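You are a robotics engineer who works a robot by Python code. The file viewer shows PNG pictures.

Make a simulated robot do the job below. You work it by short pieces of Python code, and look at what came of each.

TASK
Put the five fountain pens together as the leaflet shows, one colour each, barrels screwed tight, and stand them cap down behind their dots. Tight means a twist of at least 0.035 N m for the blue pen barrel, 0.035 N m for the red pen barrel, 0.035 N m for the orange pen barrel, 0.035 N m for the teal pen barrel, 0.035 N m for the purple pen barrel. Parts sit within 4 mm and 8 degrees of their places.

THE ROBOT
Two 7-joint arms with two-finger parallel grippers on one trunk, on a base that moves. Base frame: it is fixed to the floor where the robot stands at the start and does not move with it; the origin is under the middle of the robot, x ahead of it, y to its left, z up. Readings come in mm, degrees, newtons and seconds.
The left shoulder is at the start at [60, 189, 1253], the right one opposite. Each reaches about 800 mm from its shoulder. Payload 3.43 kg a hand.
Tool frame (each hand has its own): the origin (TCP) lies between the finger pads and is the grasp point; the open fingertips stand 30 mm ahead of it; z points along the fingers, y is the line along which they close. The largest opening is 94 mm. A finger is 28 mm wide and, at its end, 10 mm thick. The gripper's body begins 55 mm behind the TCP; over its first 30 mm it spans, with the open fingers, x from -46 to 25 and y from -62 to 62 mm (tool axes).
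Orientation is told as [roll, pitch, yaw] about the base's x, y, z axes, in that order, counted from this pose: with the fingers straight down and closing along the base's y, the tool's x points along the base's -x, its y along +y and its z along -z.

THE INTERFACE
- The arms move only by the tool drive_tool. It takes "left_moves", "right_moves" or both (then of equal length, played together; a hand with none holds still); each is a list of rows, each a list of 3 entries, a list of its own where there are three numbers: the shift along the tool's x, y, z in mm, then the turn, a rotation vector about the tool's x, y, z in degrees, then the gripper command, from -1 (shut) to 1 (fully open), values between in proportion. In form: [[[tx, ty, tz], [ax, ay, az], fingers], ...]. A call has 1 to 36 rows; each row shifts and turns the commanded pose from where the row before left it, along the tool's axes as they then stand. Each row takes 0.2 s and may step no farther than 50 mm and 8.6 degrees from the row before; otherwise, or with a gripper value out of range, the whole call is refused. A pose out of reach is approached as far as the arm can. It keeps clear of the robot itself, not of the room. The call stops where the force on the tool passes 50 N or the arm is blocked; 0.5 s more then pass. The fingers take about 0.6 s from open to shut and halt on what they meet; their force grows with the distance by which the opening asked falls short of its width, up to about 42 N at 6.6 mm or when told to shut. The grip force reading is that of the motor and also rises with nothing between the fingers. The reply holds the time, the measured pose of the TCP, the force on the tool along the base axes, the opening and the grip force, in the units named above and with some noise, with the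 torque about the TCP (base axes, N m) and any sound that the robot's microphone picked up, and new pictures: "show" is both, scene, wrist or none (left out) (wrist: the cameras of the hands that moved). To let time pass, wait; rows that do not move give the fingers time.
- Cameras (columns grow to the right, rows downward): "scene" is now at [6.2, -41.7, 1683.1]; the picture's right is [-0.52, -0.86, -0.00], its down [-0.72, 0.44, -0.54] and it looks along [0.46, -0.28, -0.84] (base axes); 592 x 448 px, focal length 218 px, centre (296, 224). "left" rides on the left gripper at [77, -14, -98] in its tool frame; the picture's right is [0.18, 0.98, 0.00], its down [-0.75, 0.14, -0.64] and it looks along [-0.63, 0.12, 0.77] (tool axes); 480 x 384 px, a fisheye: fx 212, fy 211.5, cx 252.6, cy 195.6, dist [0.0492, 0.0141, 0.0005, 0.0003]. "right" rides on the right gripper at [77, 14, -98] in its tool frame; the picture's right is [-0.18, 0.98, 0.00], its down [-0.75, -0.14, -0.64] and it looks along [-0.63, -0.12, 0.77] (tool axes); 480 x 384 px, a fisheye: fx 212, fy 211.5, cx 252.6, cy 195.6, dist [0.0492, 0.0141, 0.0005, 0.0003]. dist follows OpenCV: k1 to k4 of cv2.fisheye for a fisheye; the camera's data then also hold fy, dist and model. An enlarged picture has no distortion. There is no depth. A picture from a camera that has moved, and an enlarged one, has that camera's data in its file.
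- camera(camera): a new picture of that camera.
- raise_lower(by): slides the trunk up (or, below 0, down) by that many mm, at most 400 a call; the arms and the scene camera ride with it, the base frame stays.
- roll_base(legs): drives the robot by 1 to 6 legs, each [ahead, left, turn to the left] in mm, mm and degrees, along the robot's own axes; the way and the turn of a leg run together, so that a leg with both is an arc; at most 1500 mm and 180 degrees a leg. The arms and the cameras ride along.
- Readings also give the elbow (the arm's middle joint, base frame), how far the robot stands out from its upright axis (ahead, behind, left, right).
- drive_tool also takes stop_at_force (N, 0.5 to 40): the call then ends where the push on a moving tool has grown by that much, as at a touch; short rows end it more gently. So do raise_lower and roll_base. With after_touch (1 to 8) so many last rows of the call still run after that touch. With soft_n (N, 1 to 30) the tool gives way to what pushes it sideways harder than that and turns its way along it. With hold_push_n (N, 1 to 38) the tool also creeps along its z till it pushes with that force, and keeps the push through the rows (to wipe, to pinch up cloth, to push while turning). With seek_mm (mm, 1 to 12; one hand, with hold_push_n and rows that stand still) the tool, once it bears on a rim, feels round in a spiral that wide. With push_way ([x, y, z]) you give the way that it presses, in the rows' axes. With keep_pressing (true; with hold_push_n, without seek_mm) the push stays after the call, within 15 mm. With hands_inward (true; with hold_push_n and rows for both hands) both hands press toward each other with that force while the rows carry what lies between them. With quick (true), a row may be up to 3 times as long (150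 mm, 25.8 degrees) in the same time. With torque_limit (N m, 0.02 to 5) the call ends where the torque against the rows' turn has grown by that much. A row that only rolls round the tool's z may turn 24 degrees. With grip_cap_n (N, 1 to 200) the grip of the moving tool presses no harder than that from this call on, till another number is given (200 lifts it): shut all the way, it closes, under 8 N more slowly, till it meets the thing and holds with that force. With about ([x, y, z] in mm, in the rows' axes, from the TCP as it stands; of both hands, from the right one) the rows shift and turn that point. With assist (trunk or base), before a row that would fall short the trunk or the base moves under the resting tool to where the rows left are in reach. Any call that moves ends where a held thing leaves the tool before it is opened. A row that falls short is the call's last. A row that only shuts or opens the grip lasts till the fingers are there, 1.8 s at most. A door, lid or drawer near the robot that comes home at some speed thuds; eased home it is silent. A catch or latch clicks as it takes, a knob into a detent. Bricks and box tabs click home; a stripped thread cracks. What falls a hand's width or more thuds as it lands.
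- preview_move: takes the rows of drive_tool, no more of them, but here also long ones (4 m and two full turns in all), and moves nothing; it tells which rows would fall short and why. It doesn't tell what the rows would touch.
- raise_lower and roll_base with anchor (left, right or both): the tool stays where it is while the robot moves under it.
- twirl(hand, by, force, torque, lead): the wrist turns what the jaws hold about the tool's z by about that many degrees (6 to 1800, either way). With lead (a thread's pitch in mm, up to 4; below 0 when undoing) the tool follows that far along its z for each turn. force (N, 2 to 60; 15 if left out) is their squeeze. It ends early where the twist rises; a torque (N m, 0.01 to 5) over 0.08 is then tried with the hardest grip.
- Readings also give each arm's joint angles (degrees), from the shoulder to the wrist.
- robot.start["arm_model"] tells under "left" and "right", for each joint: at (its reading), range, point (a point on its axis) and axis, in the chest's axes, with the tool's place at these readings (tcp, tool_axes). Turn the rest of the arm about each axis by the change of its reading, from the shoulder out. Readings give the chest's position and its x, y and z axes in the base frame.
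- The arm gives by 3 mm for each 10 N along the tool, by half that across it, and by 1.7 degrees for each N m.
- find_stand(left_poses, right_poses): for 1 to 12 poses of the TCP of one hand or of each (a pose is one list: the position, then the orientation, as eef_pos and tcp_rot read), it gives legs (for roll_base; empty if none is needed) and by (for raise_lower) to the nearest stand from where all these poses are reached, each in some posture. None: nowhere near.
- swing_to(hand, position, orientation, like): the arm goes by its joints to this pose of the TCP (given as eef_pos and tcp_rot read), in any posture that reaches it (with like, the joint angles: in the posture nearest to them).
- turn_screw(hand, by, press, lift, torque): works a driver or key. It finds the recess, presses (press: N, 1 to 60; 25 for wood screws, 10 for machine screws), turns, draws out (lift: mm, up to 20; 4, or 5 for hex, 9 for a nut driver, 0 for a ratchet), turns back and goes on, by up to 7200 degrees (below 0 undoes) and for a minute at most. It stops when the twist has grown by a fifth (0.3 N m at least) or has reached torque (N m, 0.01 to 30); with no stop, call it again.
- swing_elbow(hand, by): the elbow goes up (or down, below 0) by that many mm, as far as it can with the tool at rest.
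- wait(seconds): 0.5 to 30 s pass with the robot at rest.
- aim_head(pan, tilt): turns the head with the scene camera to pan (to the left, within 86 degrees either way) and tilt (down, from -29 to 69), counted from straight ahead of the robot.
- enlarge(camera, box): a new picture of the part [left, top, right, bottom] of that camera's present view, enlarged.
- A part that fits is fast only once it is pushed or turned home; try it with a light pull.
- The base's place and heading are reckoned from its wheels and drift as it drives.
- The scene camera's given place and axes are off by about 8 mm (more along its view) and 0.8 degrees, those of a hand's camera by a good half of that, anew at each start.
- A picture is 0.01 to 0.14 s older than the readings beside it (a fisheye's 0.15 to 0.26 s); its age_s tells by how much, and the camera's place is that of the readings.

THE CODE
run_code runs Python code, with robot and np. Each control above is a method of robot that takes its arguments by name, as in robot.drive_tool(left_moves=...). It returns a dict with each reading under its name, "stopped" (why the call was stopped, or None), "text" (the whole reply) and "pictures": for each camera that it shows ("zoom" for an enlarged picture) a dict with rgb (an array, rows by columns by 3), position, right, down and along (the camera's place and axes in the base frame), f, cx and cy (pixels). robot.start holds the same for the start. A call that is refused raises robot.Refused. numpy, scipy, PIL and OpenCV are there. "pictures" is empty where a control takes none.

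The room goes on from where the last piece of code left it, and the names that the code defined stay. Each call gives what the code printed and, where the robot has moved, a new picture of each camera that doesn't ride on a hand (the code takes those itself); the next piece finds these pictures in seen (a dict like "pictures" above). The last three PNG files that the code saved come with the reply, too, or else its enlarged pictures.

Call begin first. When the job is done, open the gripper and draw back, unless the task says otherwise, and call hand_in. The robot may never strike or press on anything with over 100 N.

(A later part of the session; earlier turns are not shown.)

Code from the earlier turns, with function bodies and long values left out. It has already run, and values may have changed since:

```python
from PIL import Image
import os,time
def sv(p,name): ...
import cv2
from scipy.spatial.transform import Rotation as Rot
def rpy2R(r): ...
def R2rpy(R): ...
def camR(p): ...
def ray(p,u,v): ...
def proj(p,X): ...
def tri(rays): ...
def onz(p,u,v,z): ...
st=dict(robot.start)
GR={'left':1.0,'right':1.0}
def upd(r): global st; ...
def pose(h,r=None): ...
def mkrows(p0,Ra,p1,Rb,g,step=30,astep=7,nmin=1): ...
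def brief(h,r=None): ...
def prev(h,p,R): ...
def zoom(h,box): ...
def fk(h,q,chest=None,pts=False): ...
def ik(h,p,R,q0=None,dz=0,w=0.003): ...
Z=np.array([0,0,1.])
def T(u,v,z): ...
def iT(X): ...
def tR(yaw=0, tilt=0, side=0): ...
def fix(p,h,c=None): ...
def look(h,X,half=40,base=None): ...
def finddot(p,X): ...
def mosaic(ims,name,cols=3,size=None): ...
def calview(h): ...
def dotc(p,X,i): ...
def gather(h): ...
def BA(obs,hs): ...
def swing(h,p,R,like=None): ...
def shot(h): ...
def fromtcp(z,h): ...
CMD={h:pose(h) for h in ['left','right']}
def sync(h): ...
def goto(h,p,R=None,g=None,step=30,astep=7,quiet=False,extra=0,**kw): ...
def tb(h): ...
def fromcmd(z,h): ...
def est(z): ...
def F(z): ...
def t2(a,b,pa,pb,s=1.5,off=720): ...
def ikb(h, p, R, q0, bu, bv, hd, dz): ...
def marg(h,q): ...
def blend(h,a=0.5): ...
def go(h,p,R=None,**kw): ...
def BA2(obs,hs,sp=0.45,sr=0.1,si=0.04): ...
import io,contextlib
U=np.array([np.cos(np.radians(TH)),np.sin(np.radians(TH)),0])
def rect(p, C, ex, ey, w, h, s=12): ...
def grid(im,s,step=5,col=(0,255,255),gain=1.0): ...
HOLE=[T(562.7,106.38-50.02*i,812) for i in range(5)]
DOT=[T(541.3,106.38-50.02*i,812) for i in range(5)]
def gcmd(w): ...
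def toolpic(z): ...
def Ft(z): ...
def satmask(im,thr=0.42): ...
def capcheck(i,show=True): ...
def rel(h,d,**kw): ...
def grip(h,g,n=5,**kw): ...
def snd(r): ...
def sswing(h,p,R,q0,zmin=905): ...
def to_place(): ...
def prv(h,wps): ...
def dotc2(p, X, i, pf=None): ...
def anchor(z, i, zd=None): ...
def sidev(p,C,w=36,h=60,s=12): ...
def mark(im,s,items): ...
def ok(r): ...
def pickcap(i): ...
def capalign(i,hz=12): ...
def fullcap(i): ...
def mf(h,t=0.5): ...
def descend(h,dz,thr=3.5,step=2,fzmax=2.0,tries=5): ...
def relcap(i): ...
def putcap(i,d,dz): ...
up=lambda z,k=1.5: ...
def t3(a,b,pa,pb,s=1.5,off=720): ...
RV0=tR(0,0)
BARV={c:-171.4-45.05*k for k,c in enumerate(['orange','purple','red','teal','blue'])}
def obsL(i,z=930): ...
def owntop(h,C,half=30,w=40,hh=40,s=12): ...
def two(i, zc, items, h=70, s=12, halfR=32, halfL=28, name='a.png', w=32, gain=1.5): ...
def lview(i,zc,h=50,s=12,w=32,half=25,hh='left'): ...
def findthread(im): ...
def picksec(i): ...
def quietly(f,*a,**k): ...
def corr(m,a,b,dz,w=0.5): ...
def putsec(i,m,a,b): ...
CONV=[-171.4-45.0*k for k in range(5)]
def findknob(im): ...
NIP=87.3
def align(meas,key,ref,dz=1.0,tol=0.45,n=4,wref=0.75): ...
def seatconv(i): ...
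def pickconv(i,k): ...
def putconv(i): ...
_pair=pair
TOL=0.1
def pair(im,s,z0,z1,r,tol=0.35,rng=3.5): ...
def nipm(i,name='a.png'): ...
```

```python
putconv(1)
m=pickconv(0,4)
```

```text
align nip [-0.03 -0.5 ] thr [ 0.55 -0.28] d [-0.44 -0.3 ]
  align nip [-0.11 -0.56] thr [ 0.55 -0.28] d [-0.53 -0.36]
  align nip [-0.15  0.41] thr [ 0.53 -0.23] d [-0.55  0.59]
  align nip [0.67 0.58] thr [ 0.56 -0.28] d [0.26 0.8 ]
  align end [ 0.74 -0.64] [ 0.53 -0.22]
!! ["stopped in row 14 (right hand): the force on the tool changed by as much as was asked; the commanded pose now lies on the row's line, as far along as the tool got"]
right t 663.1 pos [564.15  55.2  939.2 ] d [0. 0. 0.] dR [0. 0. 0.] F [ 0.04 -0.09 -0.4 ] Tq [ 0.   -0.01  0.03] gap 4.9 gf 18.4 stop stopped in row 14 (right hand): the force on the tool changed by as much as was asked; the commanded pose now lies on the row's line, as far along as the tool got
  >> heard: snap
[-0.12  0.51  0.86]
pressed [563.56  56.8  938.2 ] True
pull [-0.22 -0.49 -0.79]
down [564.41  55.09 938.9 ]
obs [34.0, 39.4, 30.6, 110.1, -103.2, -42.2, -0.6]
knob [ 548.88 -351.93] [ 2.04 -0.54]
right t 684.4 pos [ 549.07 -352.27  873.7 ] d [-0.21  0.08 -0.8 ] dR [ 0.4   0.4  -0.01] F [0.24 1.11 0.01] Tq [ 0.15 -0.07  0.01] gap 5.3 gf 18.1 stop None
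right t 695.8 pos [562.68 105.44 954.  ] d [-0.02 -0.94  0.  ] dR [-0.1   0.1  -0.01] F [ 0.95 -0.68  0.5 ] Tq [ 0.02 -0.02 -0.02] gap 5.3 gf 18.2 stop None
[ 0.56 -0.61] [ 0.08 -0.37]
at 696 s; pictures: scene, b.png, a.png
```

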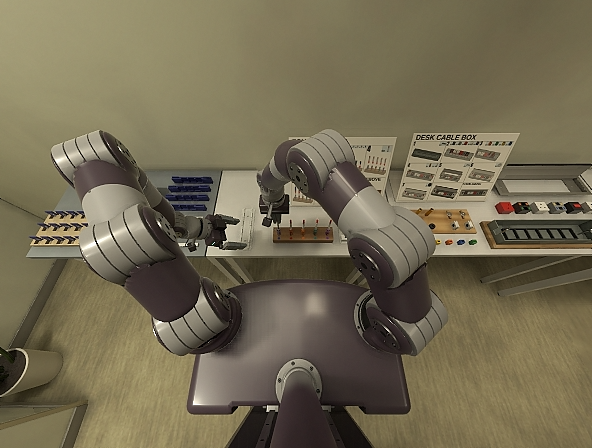

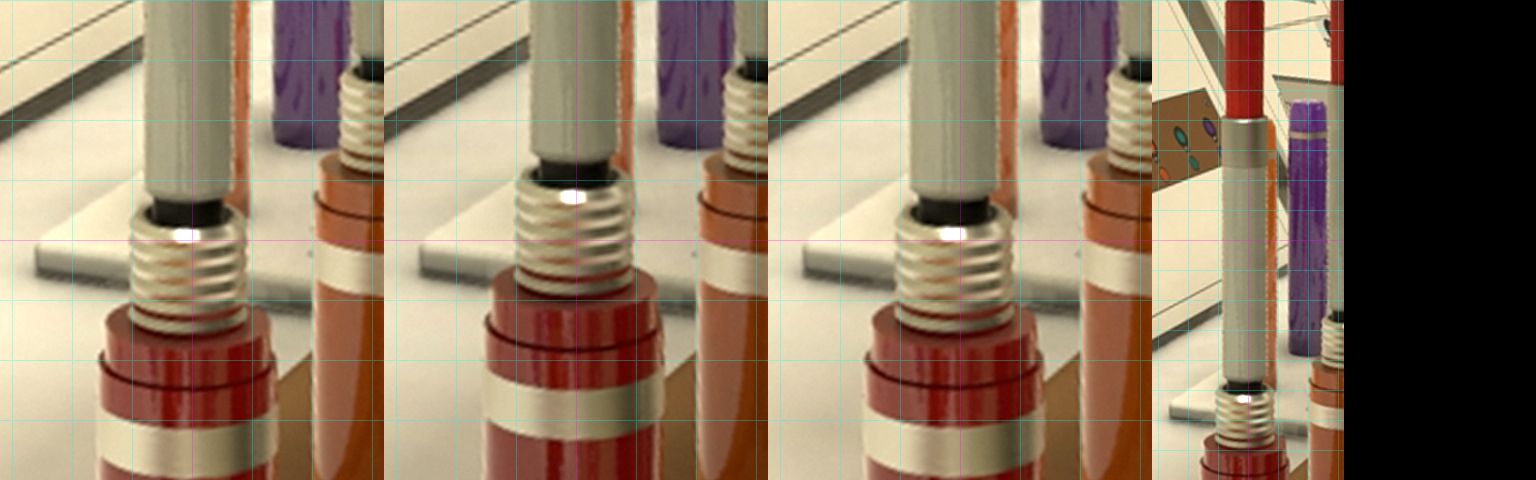

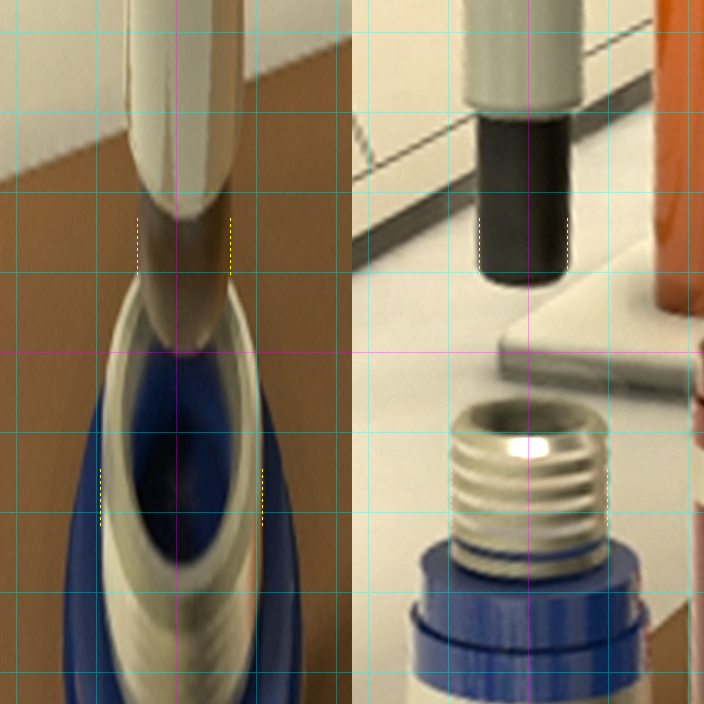

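```python
putconv(0)
c=CMD['right'][0]; ok(go('right',[c[0],c[1],1000],RV0,quiet=True,g=gcmd(28)))
ok(go('right',T(560,-216,1000),RV0,quiet=True))
bl=shot('left'); z=look('left',T(740,66,880),110,bl)
Image.fromarray(grid(rect(F(z),T(740,66,900),-U,Z,160,260,3),3,20)).save('a.png')
```

```text
align nip [ 0.56 -0.61] thr [ 0.08 -0.37] d [ 0.5  -0.33]
  align nip [ 0.02 -0.11] thr [ 0.01 -0.28] d [0.01 0.11]
!! ["stopped in row 17 (right hand): the force on the tool changed by as much as was asked; the commanded pose now lies on the row's line, as far along as the tool got"]
right t 701.9 pos [561.7  106.44 936.2 ] d [0. 0. 0.] dR [0. 0. 0.] F [ 0.71 -0.13  1.2 ] Tq [ 0.02 -0.02  0.01] gap 5.3 gf 17.6 stop stopped in row 17 (right hand): the force on the tool changed by as much as was asked; the commanded pose now lies on the row's line, as far along as the tool got
  >> heard: snap
[ 0.02 -0.42  0.78]
pressed [562.07 106.6  936.2 ] True
pull [ 0.01  0.06 -0.09]
down [563.83 106.81 936.6 ]
at 716 s; pictures: scene, b.png, a.png
```

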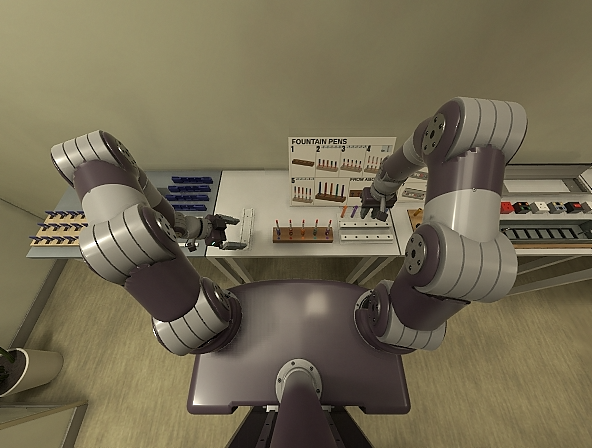

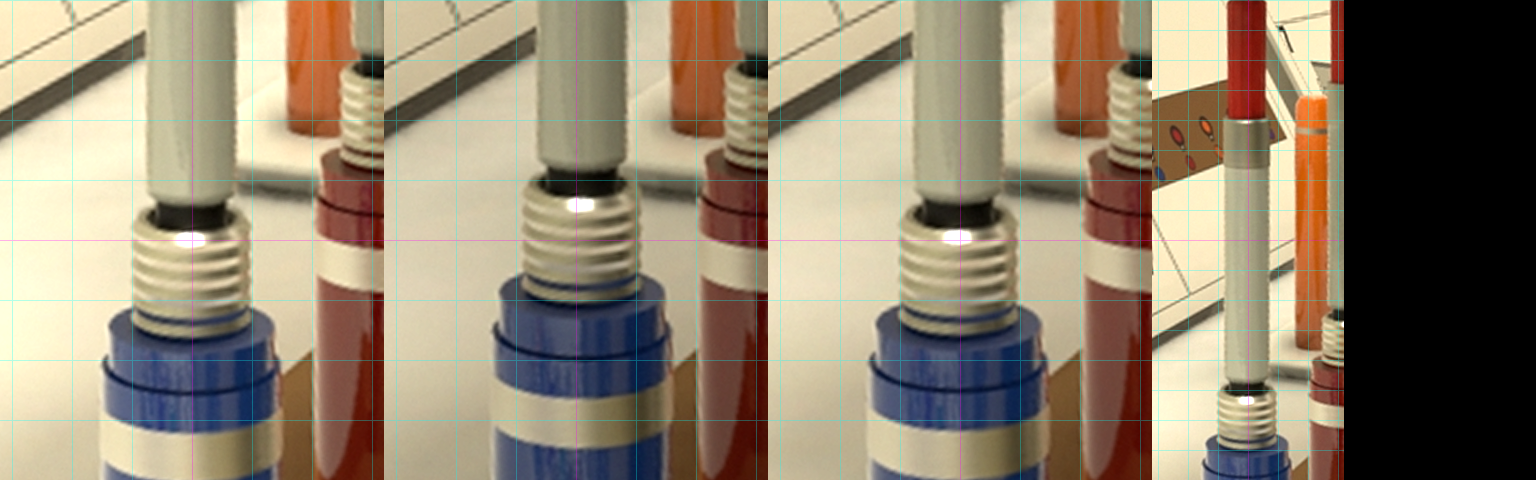

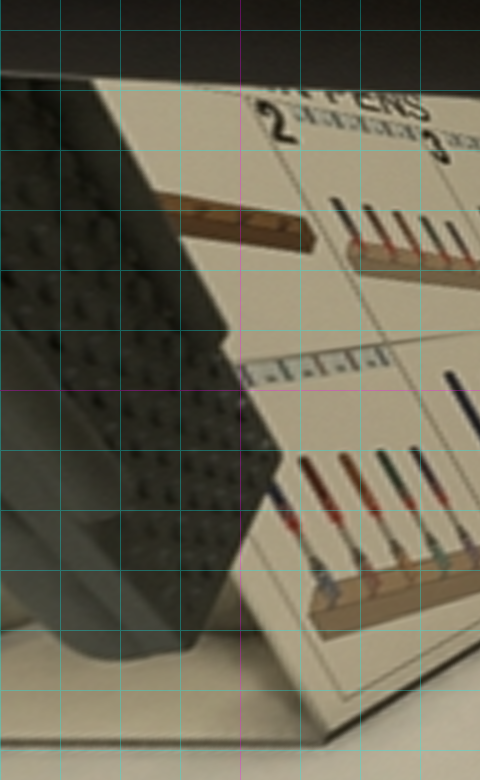

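```python
c=CMD['left'][0]; ok(go('left',[c[0],c[1],980],quiet=True))
obsL(4,980)
v=BARV['purple']-0.6
ok(go('right',T(657.5,v,960),RV0,quiet=True)); ok(go('right',T(657.5,v,910),RV0)); print(st['right_joint angles'])
b,z,p,C0,im=owntop('right',T(657.5,v,870))
print(iT(C0)); mosaic([z['rgb'][::-1,::-1],grid(im,12,2,gain=1.5)],'a.png')
```

```text
obs [-7.9, 22.4, 38.8, 119.4, -61.0, -42.4, -1.1]
right t 722.1 pos [ 656.83 -218.28  907.5 ] d [-0.67 -1.23 -2.5 ] dR [-0.3   0.1  -0.11] F [ 0.08 -0.18  0.3 ] Tq [-0.    0.01 -0.06] gap 28.3 gf 0.0 stop None
[7.4, 46.6, 28.8, 73.1, -0.3, 31.5, -7.4]
[ 657.28 -218.31  870.  ]
at 723 s; pictures: scene, a.png
```

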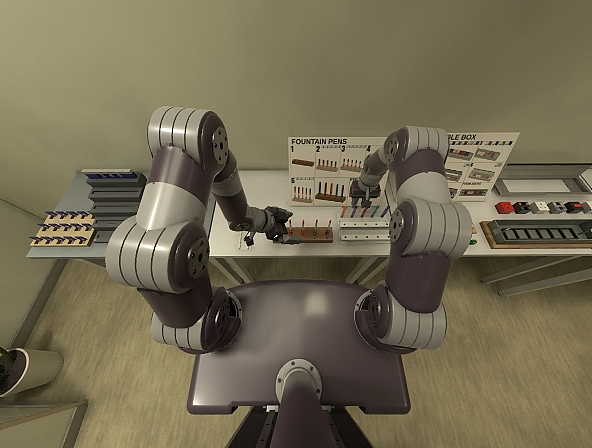

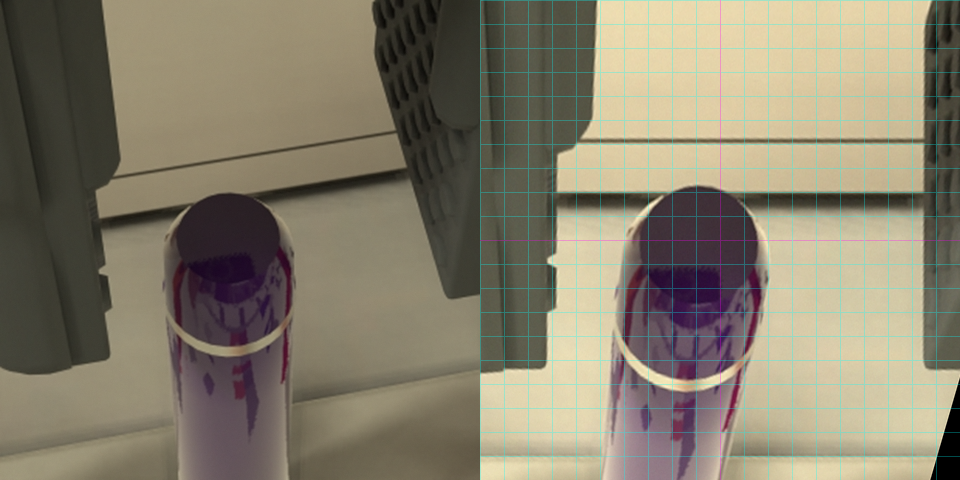

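```python
ok(goto('right',T(657.05,-215.5,873.5),RV0,step=5,stop_at_force=3))
grip('right',-1,5,grip_cap_n=15)
ok(rel('right',(0,0,10),step=2,stop_at_force=6)); ok(rel('right',(0,0,50),step=5,stop_at_force=6))
b=shot('right'); z=look('right',b['tcp']-90*Z,45,b)
bl=shot('left'); zl=look('left',b['tcp']-90*Z,30,bl)
mosaic([z['rgb'][::-1,::-1],zl['rgb'][::-1,::-1]],'a.png')
```

```text
right t 724.6 pos [ 657.4  -216.08  874.3 ] d [ 0.35 -0.58  0.8 ] dR [-0.3   0.1  -0.11] F [0.14 0.17 1.2 ] Tq [-0.03  0.03  0.01] gap 28.3 gf 0.1 stop None
right t 726.8 pos [ 657.   -216.14  874.4 ] d [-0.05 -0.64  0.9 ] dR [-0.2   0.   -0.11] F [-0.03  0.04 -0.05] Tq [-0.02  0.    0.02] gap 12.9 gf 12.5 stop None
right t 728.2 pos [ 657.78 -216.46  883.2 ] d [ 0.73 -0.96 -0.3 ] dR [-0.1   0.   -0.11] F [-0.37 -0.16  0.1 ] Tq [-0.01 -0.03  0.03] gap 13.3 gf 13.2 stop None
right t 730.6 pos [ 657.94 -216.82  934.6 ] d [ 0.89 -1.32  1.1 ] dR [-0.2   0.   -0.11] F [ 0.01  0.22 -0.1 ] Tq [-0.04 -0.04  0.01] gap 12.9 gf 12.8 stop None
at 732 s; pictures: scene, a.png
```

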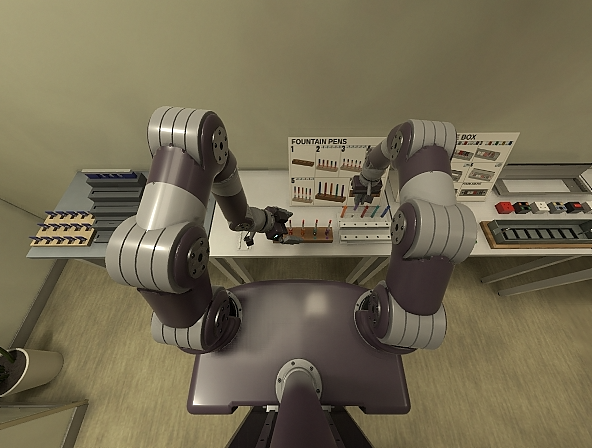

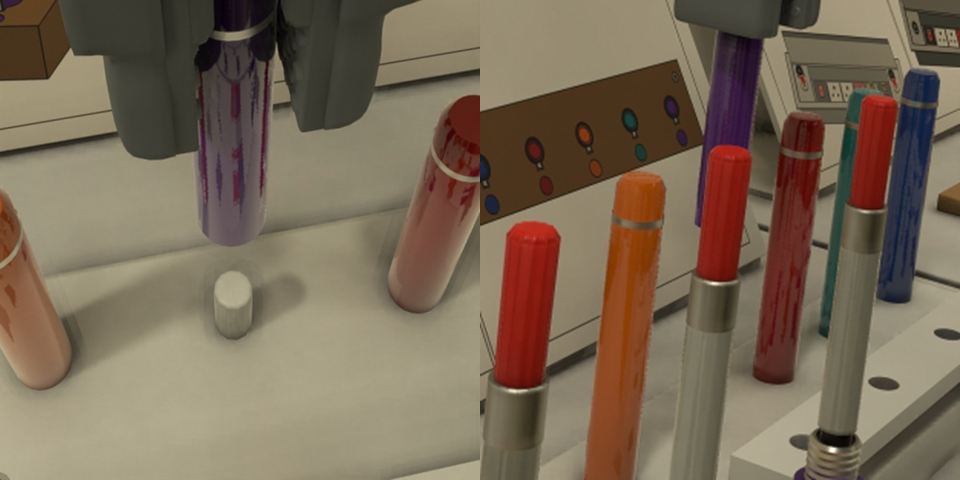

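```python
BL=89.5
c=CMD['right'][0]; ok(go('right',[c[0],c[1],1000],RV0,quiet=True))
ok(go('right',T(600,-200,1048),RV0,quiet=True))
ok(go('right',HOLE[4]+(1048-812)*Z,RV0,quiet=True))
ok(goto('right',HOLE[4]+(1022-812)*Z,RV0,step=6,stop_at_force=3)); print(st['right_joint angles'])
m=two(4,945,[('knob',912,918,3.25,3,3),('bar',936,944,6.6,3,3),('bar2',965,975,6.6,0,3)],h=84,s=10,w=30,halfR=35,halfL=40)
```

```text
right t 736.5 pos [ 562.79  -92.81 1022.6 ] d [0.09 0.89 0.6 ] dR [ 0.1   0.2  -0.11] F [ 0.01  0.22 -1.1 ] Tq [ 0.01  0.01 -0.04] gap 12.9 gf 12.5 stop None
[-10.6, 15.9, 33.2, 99.6, 0.3, 31.3, 10.1]
knob {'right': array([0.45, 3.2 ]), 'left': array([0.8 , 3.25])} [-0.73 -0.32]
bar {'right': array([-0.85,  6.5 ]), 'left': array([-1.05,  6.5 ])} [0.84 0.71]
bar2 {'left': array([-0.7 ,  6.55])} None
at 737 s; pictures: scene, a.png
```

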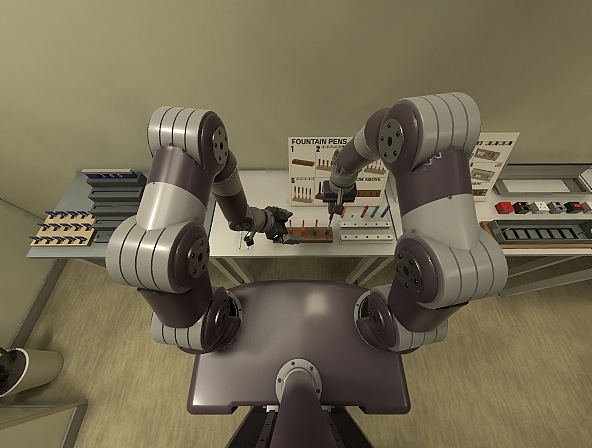

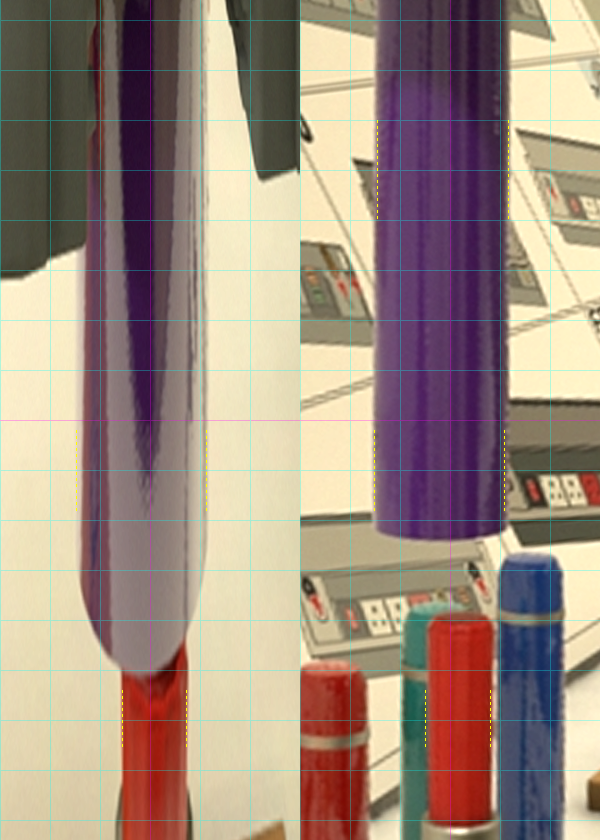

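```python
ok(rel('right',(-1.3,-0.8,-3),step=2,stop_at_force=3))
print(descend('right',CMD['right'][0][2]-BL-866,thr=3,step=2.5))
def barm(i,name='a.png'):
    zt=CMD['right'][0][2]-BL
    return quietly(two,i,858,[('cap',836,842,7.45,2,2),('bar',zt+2,zt+8,6.6,2.5,2.5)],h=56,s=14,w=24,halfR=25,halfL=25,name=name)
m=barm(4); print(m['cap'],m['bar'],iT(pose('right')[0]-HOLE[4]))
```

```text
right t 737.9 pos [ 561.31  -93.66 1019.  ] d [-0.09  0.84  0.  ] dR [ 0.1   0.2  -0.11] F [-0.83  0.4   1.  ] Tq [-0.05  0.02 -0.05] gap 12.9 gf 12.4 stop None
  desc [560.55 -95.19 956.7 ] F [0.3  0.1  0.35] 
True
[-0.95 -0.27] [-1.09 -0.62] [ -2.15  -1.49 144.7 ]
at 744 s; pictures: scene, a.png
```

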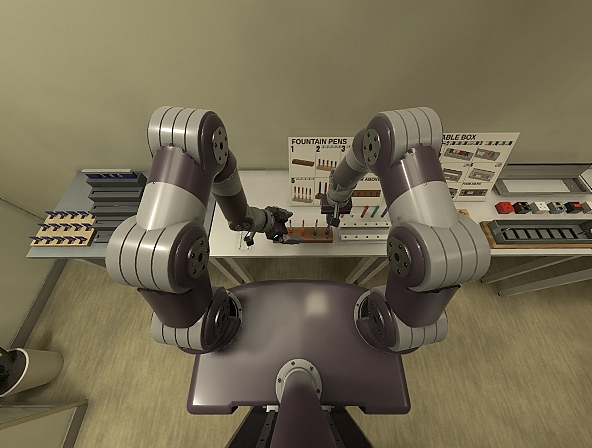

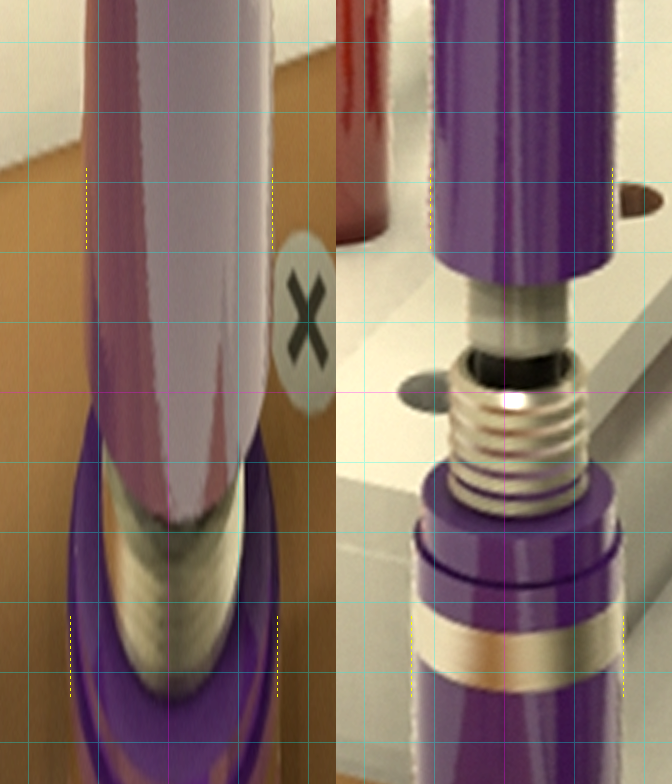

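```python
ok(rel('right',(0.4,0.4,-3),step=1.5,stop_at_force=3,quiet=True))
r=rel('right',(0,0,-14),step=1,stop_at_force=2.5); snd(r); print(mf('right'))
a=lview(4,856,h=36,s=16,w=26,half=18)
def tq(h,n=12):
    v=[]
    for k in range(n):
        upd(robot.wait(seconds=0.5)); v.append(st[h+'_ft_torque'])
    v=np.array(v); return iT(v.mean(0)),v.std(0)
print(tq('right',16))
mosaic([a],'a.png')
```

```text
!! ["stopped in row 12 (right hand): the force on the tool changed by as much as was asked; the commanded pose now lies on the row's line, as far along as the tool got"]
right t 749.0 pos [561.44 -94.48 944.1 ] d [0. 0. 0.] dR [0. 0. 0.] F [0.05 0.13 0.5 ] Tq [0.02 0.03 0.02] gap 12.9 gf 12.3 stop stopped in row 12 (right hand): the force on the tool changed by as much as was asked; the commanded pose now lies on the row's line, as far along as the tool got
[ 0.05  0.1  -0.17]
(array([0., 0., 0.]), array([0.02, 0.02, 0.02]))
at 758 s; pictures: scene, a.png
```

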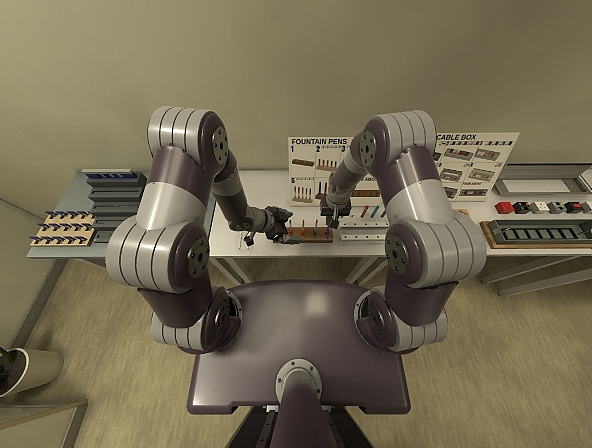

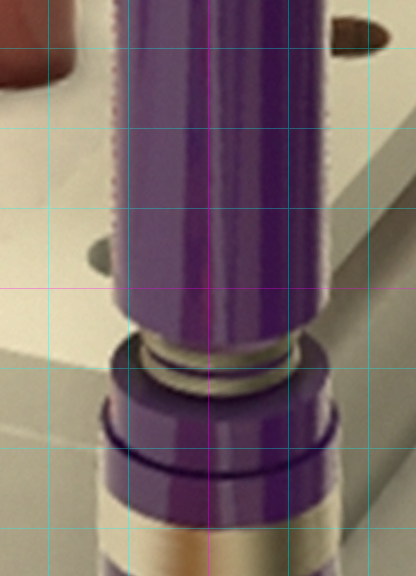

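```python
r=upd(robot.twirl(hand='right',by=360,force=12,torque=0.05,lead=1.5)); print(r['text']); sync('right')
b_=lview(4,856,h=36,s=16,w=26,half=18)
mosaic([a,b_],'a.png')
```

```text
clock: 782.3
left_eef_pos: [487.7, -150.0, 980.1]
left_tcp_rot: [0.2, -42.1, -93.4]
left_contact_force: [-0.1, -0.4, 0.1]
left_mean force: [-0.03, -0.13, -0.07]
left_ft_torque: [0.02, 0.01, -0.01]
left_finger_gap: 94.0
left_finger_force: 0.0
left_joint angles: [-7.9, 22.4, 38.8, 119.4, -61.0, -42.4, -1.1]
left_elbow: [468.2, 1.9, 1404.2]
right_eef_pos: [477.0, -309.3, 943.9]
right_tcp_rot: [0.0, 0.2, -23.7]
right_contact_force: [-0.6, -0.8, 0.3]
right_mean force: [0.01, 0.02, 0.42]
right_ft_torque: [-0.02, -0.04, 0.02]
right_finger_gap: 21.6
right_finger_force: 0.0
right_joint angles: [-10.5, 26.6, 37.4, 95.8, -0.1, 20.3, 10.5]
right_elbow: [354.4, -279.4, 1392.5]
trunk travel left (down, up): [-783.0, 207.0]
robot x, y, heading: [151.6, -31.5, -23.6]
stands out: [458.0, 259.0, 266.0, 265.0]
chest position: [153.6, -31.9, 1211.2]
chest axes: [[0.9157, -0.4018, -0.0016], [0.4018, 0.9157, 0.0], [0.0015, -0.0006, 1.0]]
head pan, tilt: [0.1, 62.0]
fingers rolled: 360.0
strokes: 4
at 783 s; pictures: scene, a.png
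```

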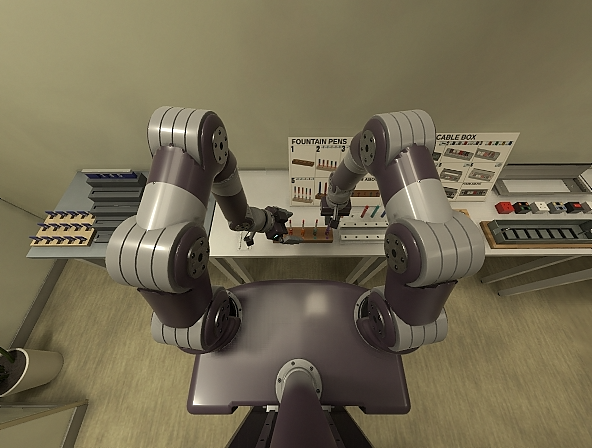

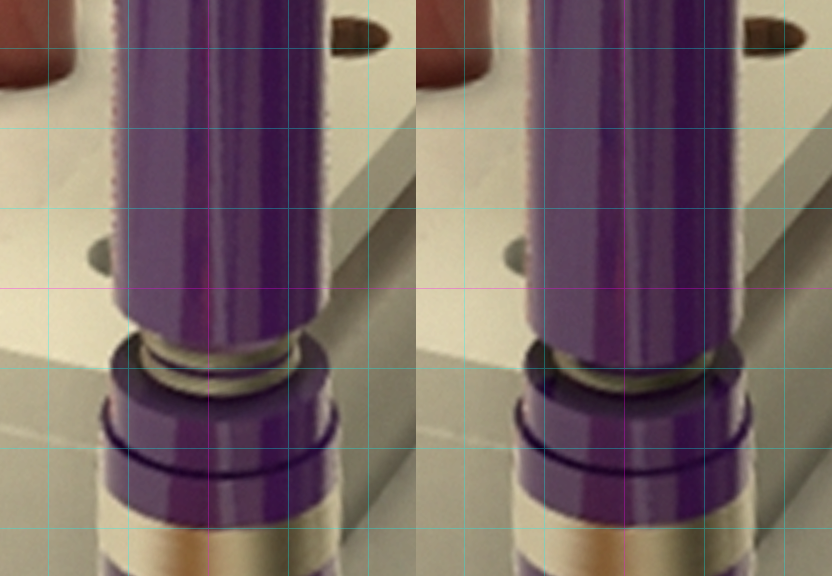

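```python
def tw(by,force=12,torque=0.055,lead=1.5):
    r=upd(robot.twirl(hand='right',by=by,force=force,torque=torque,lead=lead)); sync('right')
    L=r['text'].split('\n'); k=[n for n,l in enumerate(L) if l.startswith('head pan')][0]
    print('twirl',r['stopped'],L[k+1:],[l for l in L[:k] if ':' not in l or 'heard' in l],iT(pose('right')[0]),r['right_tcp_rot'],r['right_finger_gap']); return r
r=tw(900)
c_=lview(4,856,h=36,s=16,w=26,half=18)
mosaic([b_,c_],'a.png')
```

```text
twirl the twist at the wrist rose to the torque asked for ['fingers rolled: 740.0', 'strokes: 7', 'stopped: the twist at the wrist rose to the torque asked for'] [] [562.4  -94.93 943.  ] [-0.1, 0.2, -5.9] 21.6
at 834 s; pictures: scene, a.png
```

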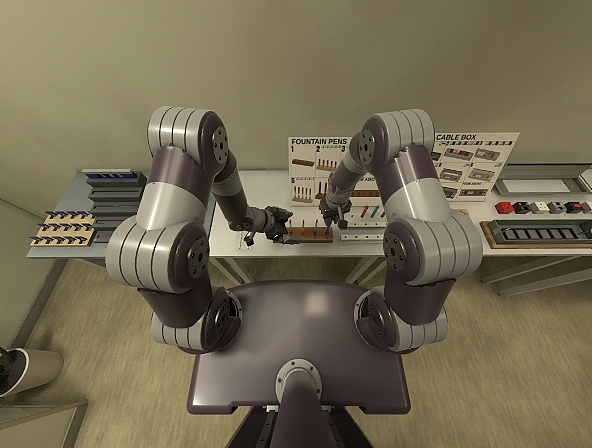

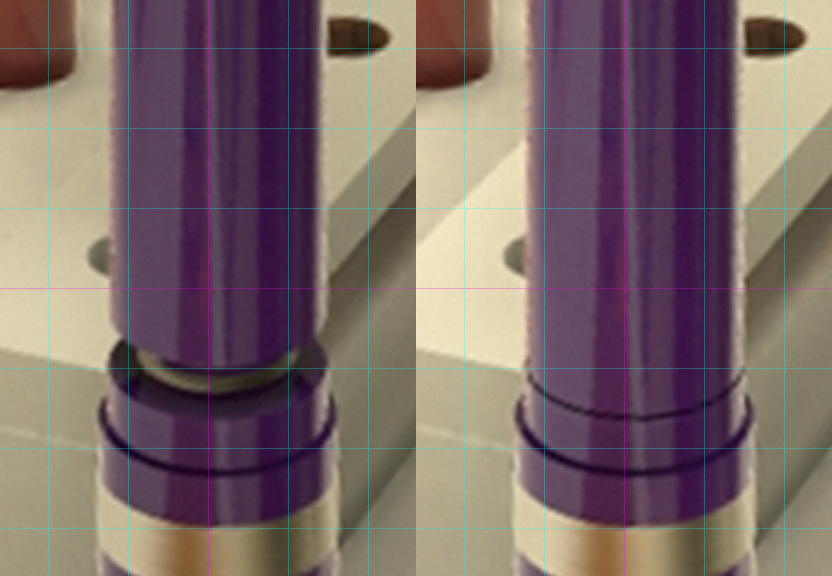

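```python
GR['right']=gcmd(21.6)
def tz(n=10):
    v=[]
    for k in range(n):
        upd(robot.wait(seconds=0.5)); v.append(st['right_ft_torque'][2])
    return float(np.mean(v))
def roll(a,**kw):
    p,R=CMD['right']; r=upd(robot.drive_tool(right_moves=[[[0,0,0],[0,0,float(a)],float(GR['right'])]],**kw))
    CMD['right']=(p,R@Rot.from_euler('z',a,degrees=True).as_matrix()); snd(r); return r
def prove(goal=0.05,maxdeg=30,step=1.5,n=10):
    t0=tz(20); print('zero',round(t0,4))
    quietly(grip,'right',-1,5,grip_cap_n=12)
    tot=0; out=[]
    t=tz(n)-t0; out.append((0,round(t,3)))
    while tot<maxdeg:
        if t>goal-0.004:
            t=(t*n+(tz(25)-t0)*25)/(n+25); out.append(('avg',round(t,3)))
            if t>goal-0.004: break
        s=step if t<0.03 else step*0.67
        roll(s); tot+=s; t=tz(n)-t0; out.append((round(tot,1),round(t,3)))
        if abs(t)>0.09: break
    print(out,'F',iT(st['right_mean force']),st['right_tcp_rot'])
    return t
t=prove()
```

```text
zero -0.0035
[(0, -0.0), (1.5, 0.01), (3.0, 0.025), (4.5, 0.008), (6.0, 0.011), (7.5, 0.021), (9.0, 0.008), (10.5, 0.006), (12.0, 0.021), (13.5, 0.01), (15.0, 0.004), (16.5, 0.007), (18.0, 0.013), (19.5, 0.024), (21.0, 0.017), (22.5, 0.022), (24.0, 0.011), (25.5, 0.006), (27.0, 0.005), (28.5, 0.021), (30.0, 0.01)] F [-0.08 -0.25 -0.17] [-0.1, -0.1, -35.6]
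at 962 s; pictures: scene
```

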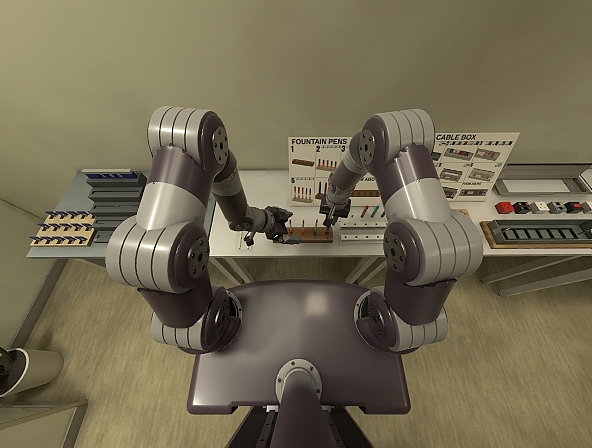

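```python
def lraw(i,zc,h=50,s=12,w=32,half=25,hh='left'):
    C=HOLE[i]+(zc-812)*Z; b=shot(hh); z=look(hh,C,half,b)
    with contextlib.redirect_stdout(io.StringIO()):
        for j in sorted(range(5),key=lambda k:abs(k-i)):
            zd=look(hh,DOT[j],22,b); p=anchor(z,j,zd)
            if 'shift' in p: break
    im,ex=sidev(p,C,w,h,s); return np.clip(im*2.0,0,255).astype(np.uint8)
ims=[lraw(4,843,h=44,s=16,w=24,half=18)]
for k in range(3):
    r=roll(4); print(r['right_ft_torque'],r['right_finger_gap'],r['right_finger_force'],r['right_tcp_rot'])
    ims.append(lraw(4,843,h=44,s=16,w=24,half=18))
mosaic(ims,'a.png',4)
```

```text
[0.03, 0.0, 0.02] 13.0 10.0 [-0.1, -0.2, -39.7]
[0.02, -0.02, 0.0] 13.0 11.2 [-0.1, 0.0, -43.6]
[-0.02, -0.01, 0.01] 13.0 10.4 [-0.1, -0.4, -47.7]
at 965 s; pictures: scene, a.png
```

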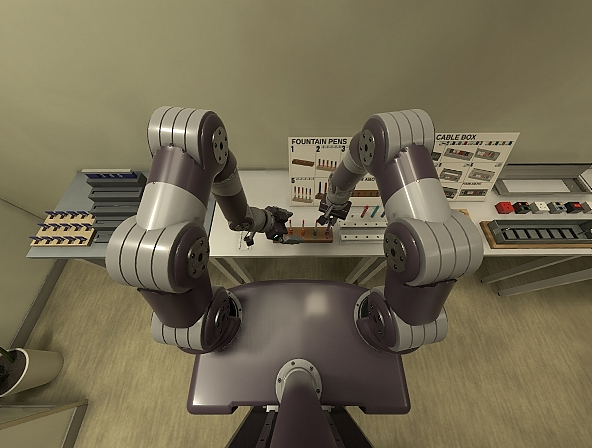

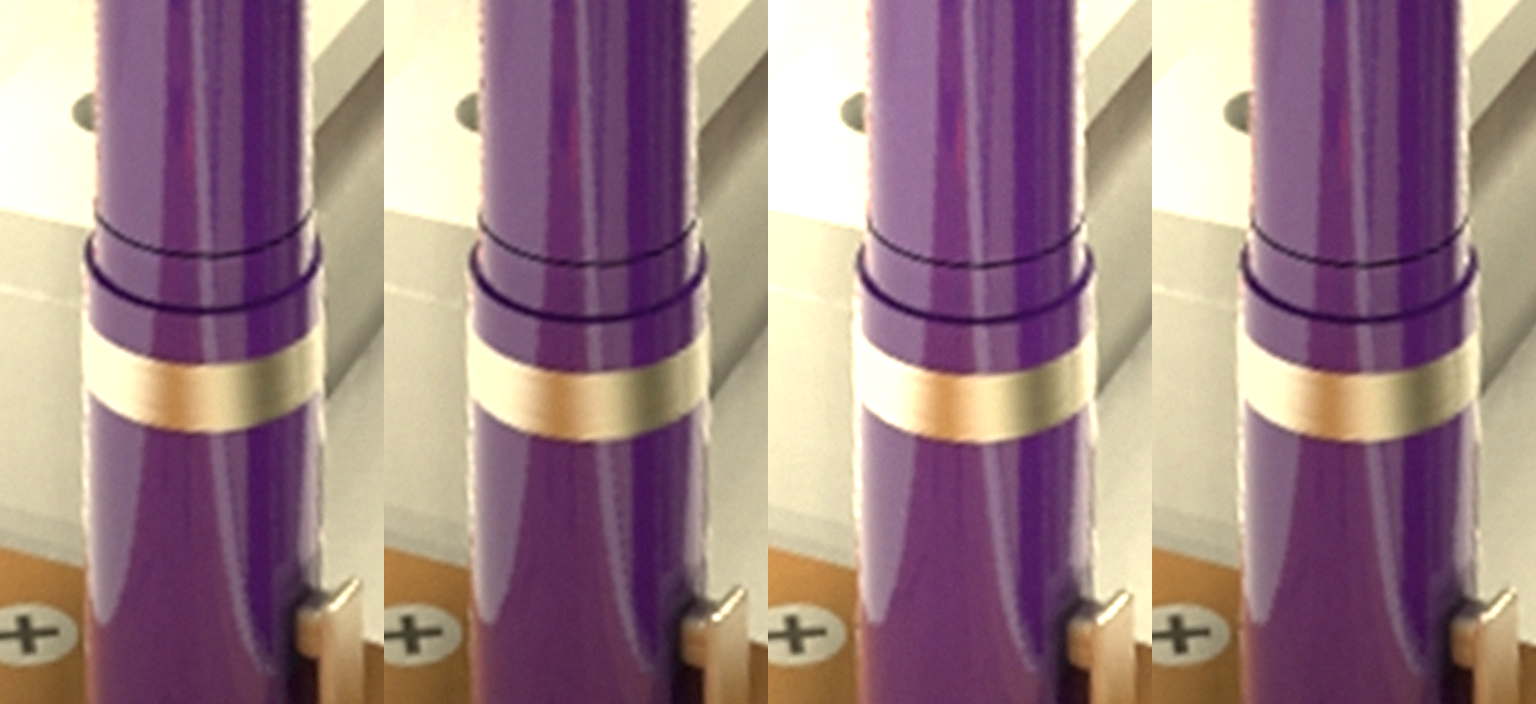

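```python
grip('right',gcmd(22),4)
for k in range(2): roll(-20)
t0=tz(20); print('zero',t0)
grip('right',-1,5,grip_cap_n=24)
out=[(0,round(tz(10),3))]; tot=0
for k in range(14):
    roll(1.0); tot+=1; t=tz(8); out.append((tot,round(t,3)))
    if t>0.045: break
print(out,st['right_finger_gap'],st['right_finger_force'],iT(st['right_mean force']))
```

```text
right t 966.4 pos [561.28 -93.35 943.1 ] d [-1.12  1.59  0.1 ] dR [ 0.03 -0.43  0.2 ] F [ 0.02 -0.06  0.05] Tq [-0.01 -0.02  0.05] gap 22.0 gf 0.1 stop None
zero -0.0015
right t 979.4 pos [562.68 -94.05 942.3 ] d [ 0.27  0.88 -0.7 ] dR [ 0.02 -0.41  0.1 ] F [ 0.12 -0.07 -0.09] Tq [-0.03 -0.01  0.01] gap 12.4 gf 21.1 stop None
[(0, 0.001), (1, 0.002), (2, -0.006), (3, 0.016), (4, 0.018), (5, 0.009), (6, 0.007), (7, 0.0), (8, 0.004), (9, 0.009), (10, 0.007), (11, 0.019), (12, 0.011), (13, 0.011), (14, 0.004)] 12.4 20.6 [ 0.43 -0.42  1.3 ]
at 1048 s; pictures: scene
```

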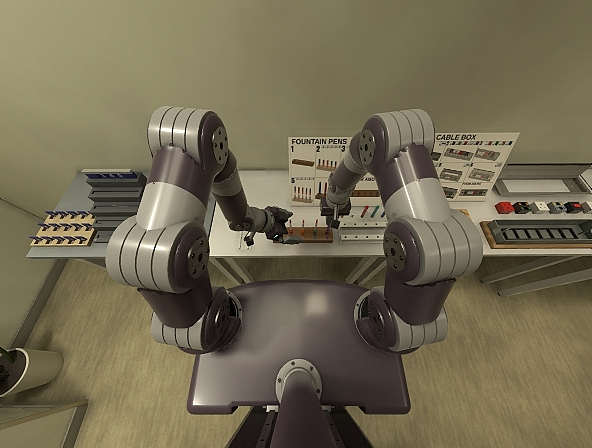

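```python
def rollrun(step,n,lim):
    y0=st['right_tcp_rot'][2]
    r=upd(robot.drive_tool(right_moves=[[[0,0,0],[0,0,float(step)],float(GR['right'])]]*n,torque_limit=lim)); sync('right'); snd(r)
    print('rolled',round(y0-r['right_tcp_rot'][2],1),r['stopped'],r['right_ft_torque'],r['right_contact_force']); return r
r=rollrun(2,20,0.045)
print([upd(robot.wait(seconds=0.5))['right_ft_torque'][2] for k in range(10)])
a=lraw(4,843,h=44,s=16,w=24,half=18); mosaic([ims[0],a],'a.png')
```

```text
rolled 40.2 None [0.01, -0.02, 0.03] [0.0, 0.0, 0.0]
[0.04, 0.01, -0.01, 0.0, 0.02, 0.01, -0.01, 0.0, 0.02, -0.03]
at 1060 s; pictures: scene, a.png
```

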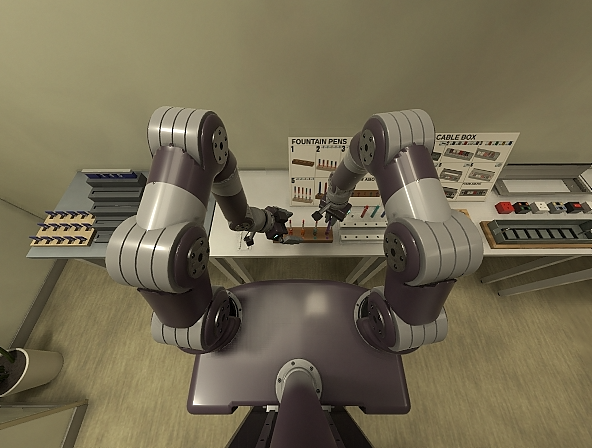

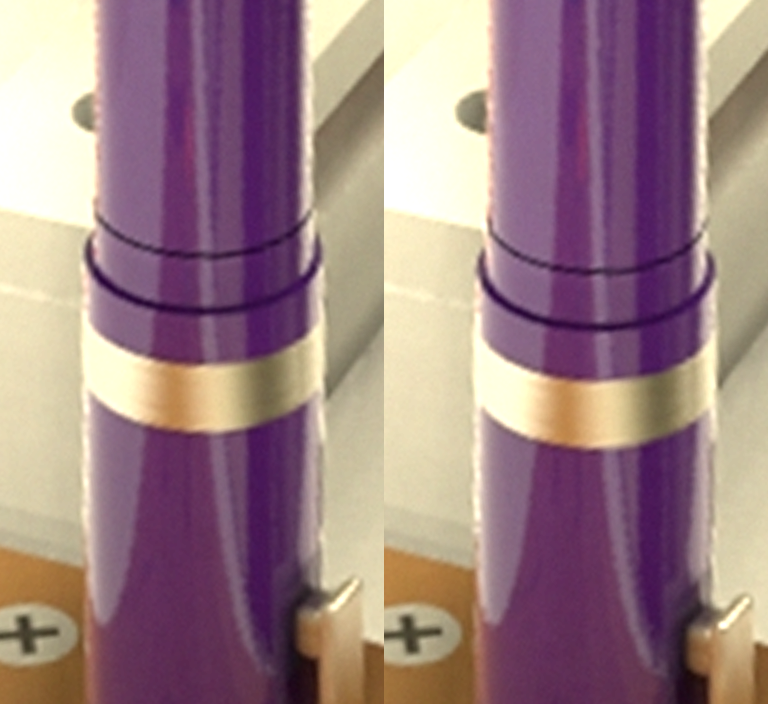

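```python
def seam(im,x0,x1,y0,y1):
    g=im[y0:y1,x0:x1].astype(float).mean(2).mean(1); k=np.argmin(g)
    base=np.median(np.r_[g[max(0,k-16):k-9],g[k+9:k+16]]); return y0+k,round(float((1-g[k-8:k+9]/base).sum()/16),3),round(g[k]/base,2)
print('after twirl',seam(c_,215,240,395,440))
for im in ims+[a]: print(seam(im,195,220,235,290))
mosaic([cv2.resize(im[200:360,110:310],None,fx=2,fy=2,interpolation=cv2.INTER_CUBIC) for im in (ims[0],ims[3],a)],'a.png')
```

```text
after twirl (np.int64(418), 0.186, np.float64(0.55))
(np.int64(255), 0.199, np.float64(0.57))
(np.int64(264), 0.183, np.float64(0.56))
(np.int64(266), 0.191, np.float64(0.56))
(np.int64(265), 0.198, np.float64(0.56))
(np.int64(271), 0.192, np.float64(0.5))
at 1060 s; pictures: a.png
```

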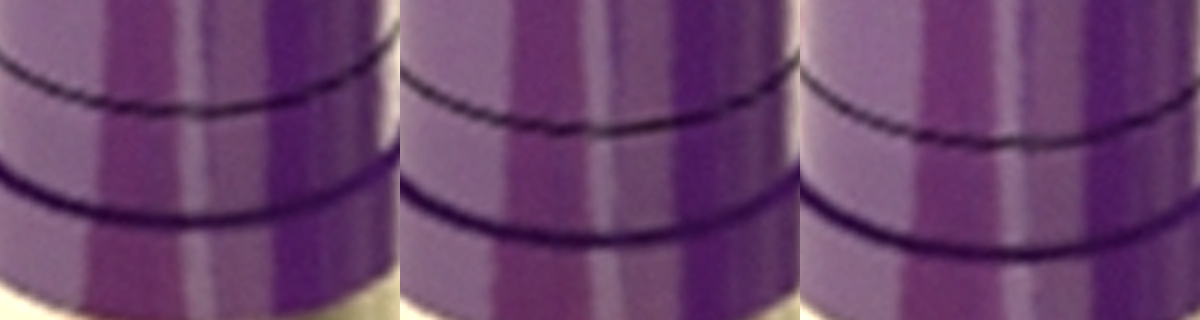

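```python
out=[]; ims2=[]
for k in range(6):
    r=rollrun(-2.5,6,0.08); t=tz(12); im=lraw(4,843,h=44,s=16,w=24,half=18); ims2.append(im)
    print(round(t,3),seam(im,195,220,235,290))
mosaic([ims2[0],ims2[1],ims2[3],ims2[5]],'a.png',4)
```

```text
rolled -15.0 None [0.08, -0.06, 0.0] [0.7, 1.5, -0.1]
-0.007 (np.int64(274), 0.172, np.float64(0.6))
rolled -15.2 None [0.1, -0.11, -0.01] [0.0, 0.8, 0.0]
-0.013 (np.int64(276), 0.196, np.float64(0.54))
rolled -14.9 None [0.15, -0.2, -0.02] [1.5, 1.4, -0.3]
-0.033 (np.int64(274), 0.187, np.float64(0.58))
rolled -15.0 None [0.23, -0.1, -0.02] [1.5, 1.7, 2.7]
-0.014 (np.int64(280), 0.158, np.float64(0.58))
rolled -14.8 None [0.21, -0.08, -0.02] [1.0, 1.3, 2.1]
-0.009 (np.int64(281), 0.174, np.float64(0.59))
rolled -15.2 None [0.07, -0.02, 0.01] [0.5, 0.1, 2.0]
-0.012 (np.int64(280), 0.167, np.float64(0.57))
at 1110 s; pictures: scene, a.png
```

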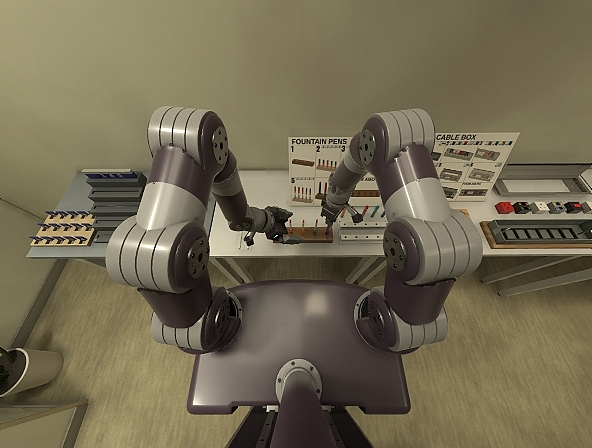

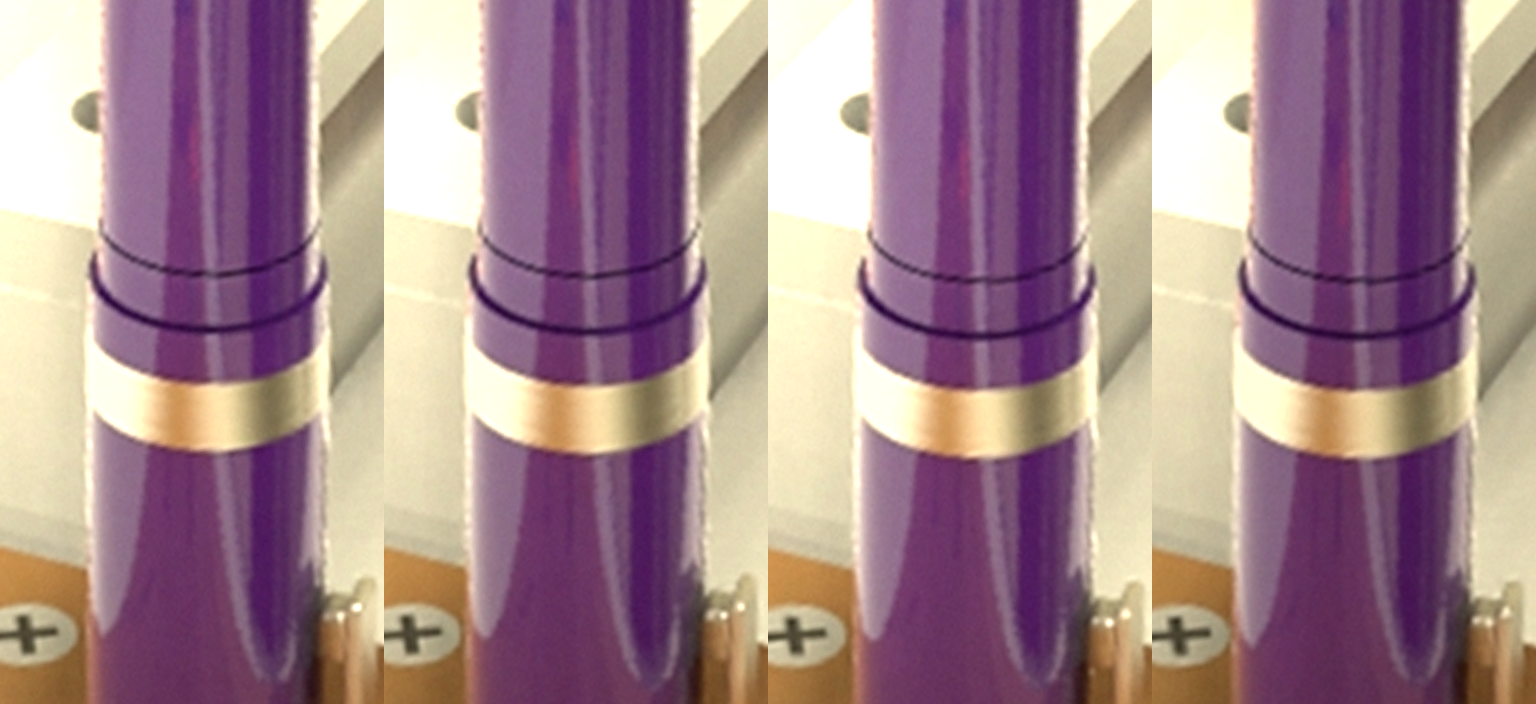

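```python
grip('right',gcmd(22),4)
ok(goto('right',HOLE[4]+T(-0.3,-0.3,943-812),RV0,astep=8))
r=tw(180,lead=0.01) ; print(r['text'][-300:])
im=lraw(4,843,h=44,s=16,w=24,half=18); print(seam(im,195,220,235,290)); mosaic([im],'a.png')
```

```text
right t 1111.6 pos [561.93 -94.59 941.6 ] d [ 1.16 -0.15 -1.8 ] dR [-0.44  0.09  0.  ] F [-0.08  0.34  0.37] Tq [0.01 0.02 0.03] gap 21.6 gf 0.0 stop None
right t 1113.5 pos [564.65 -94.07 942.5 ] d [ 2.25 -0.07 -0.5 ] dR [-0.2   0.   -0.11] F [0.5  0.11 0.6 ] Tq [-0.01  0.04  0.  ] gap 21.6 gf 0.1 stop None
twirl the twist at the wrist rose to the torque asked for ['fingers rolled: 28.0', 'strokes: 2', 'stopped: the twist at the wrist rose to the torque asked for'] [] [564.69 -94.16 942.6 ] [-0.4, 0.0, -52.0] 21.5
1.5, -23.6]
stands out: [462.0, 259.0, 266.0, 265.0]
chest position: [154.4, -32.3, 1210.2]
chest axes: [[0.9157, -0.4018, -0.0016], [0.4018, 0.9157, 0.0], [0.0015, -0.0006, 1.0]]
head pan, tilt: [0.1, 62.0]
fingers rolled: 28.0
strokes: 2
stopped: the twist at the wrist rose to the torque asked for
(np.int64(276), 0.184, np.float64(0.57))
at 1125 s; pictures: scene, a.png
```

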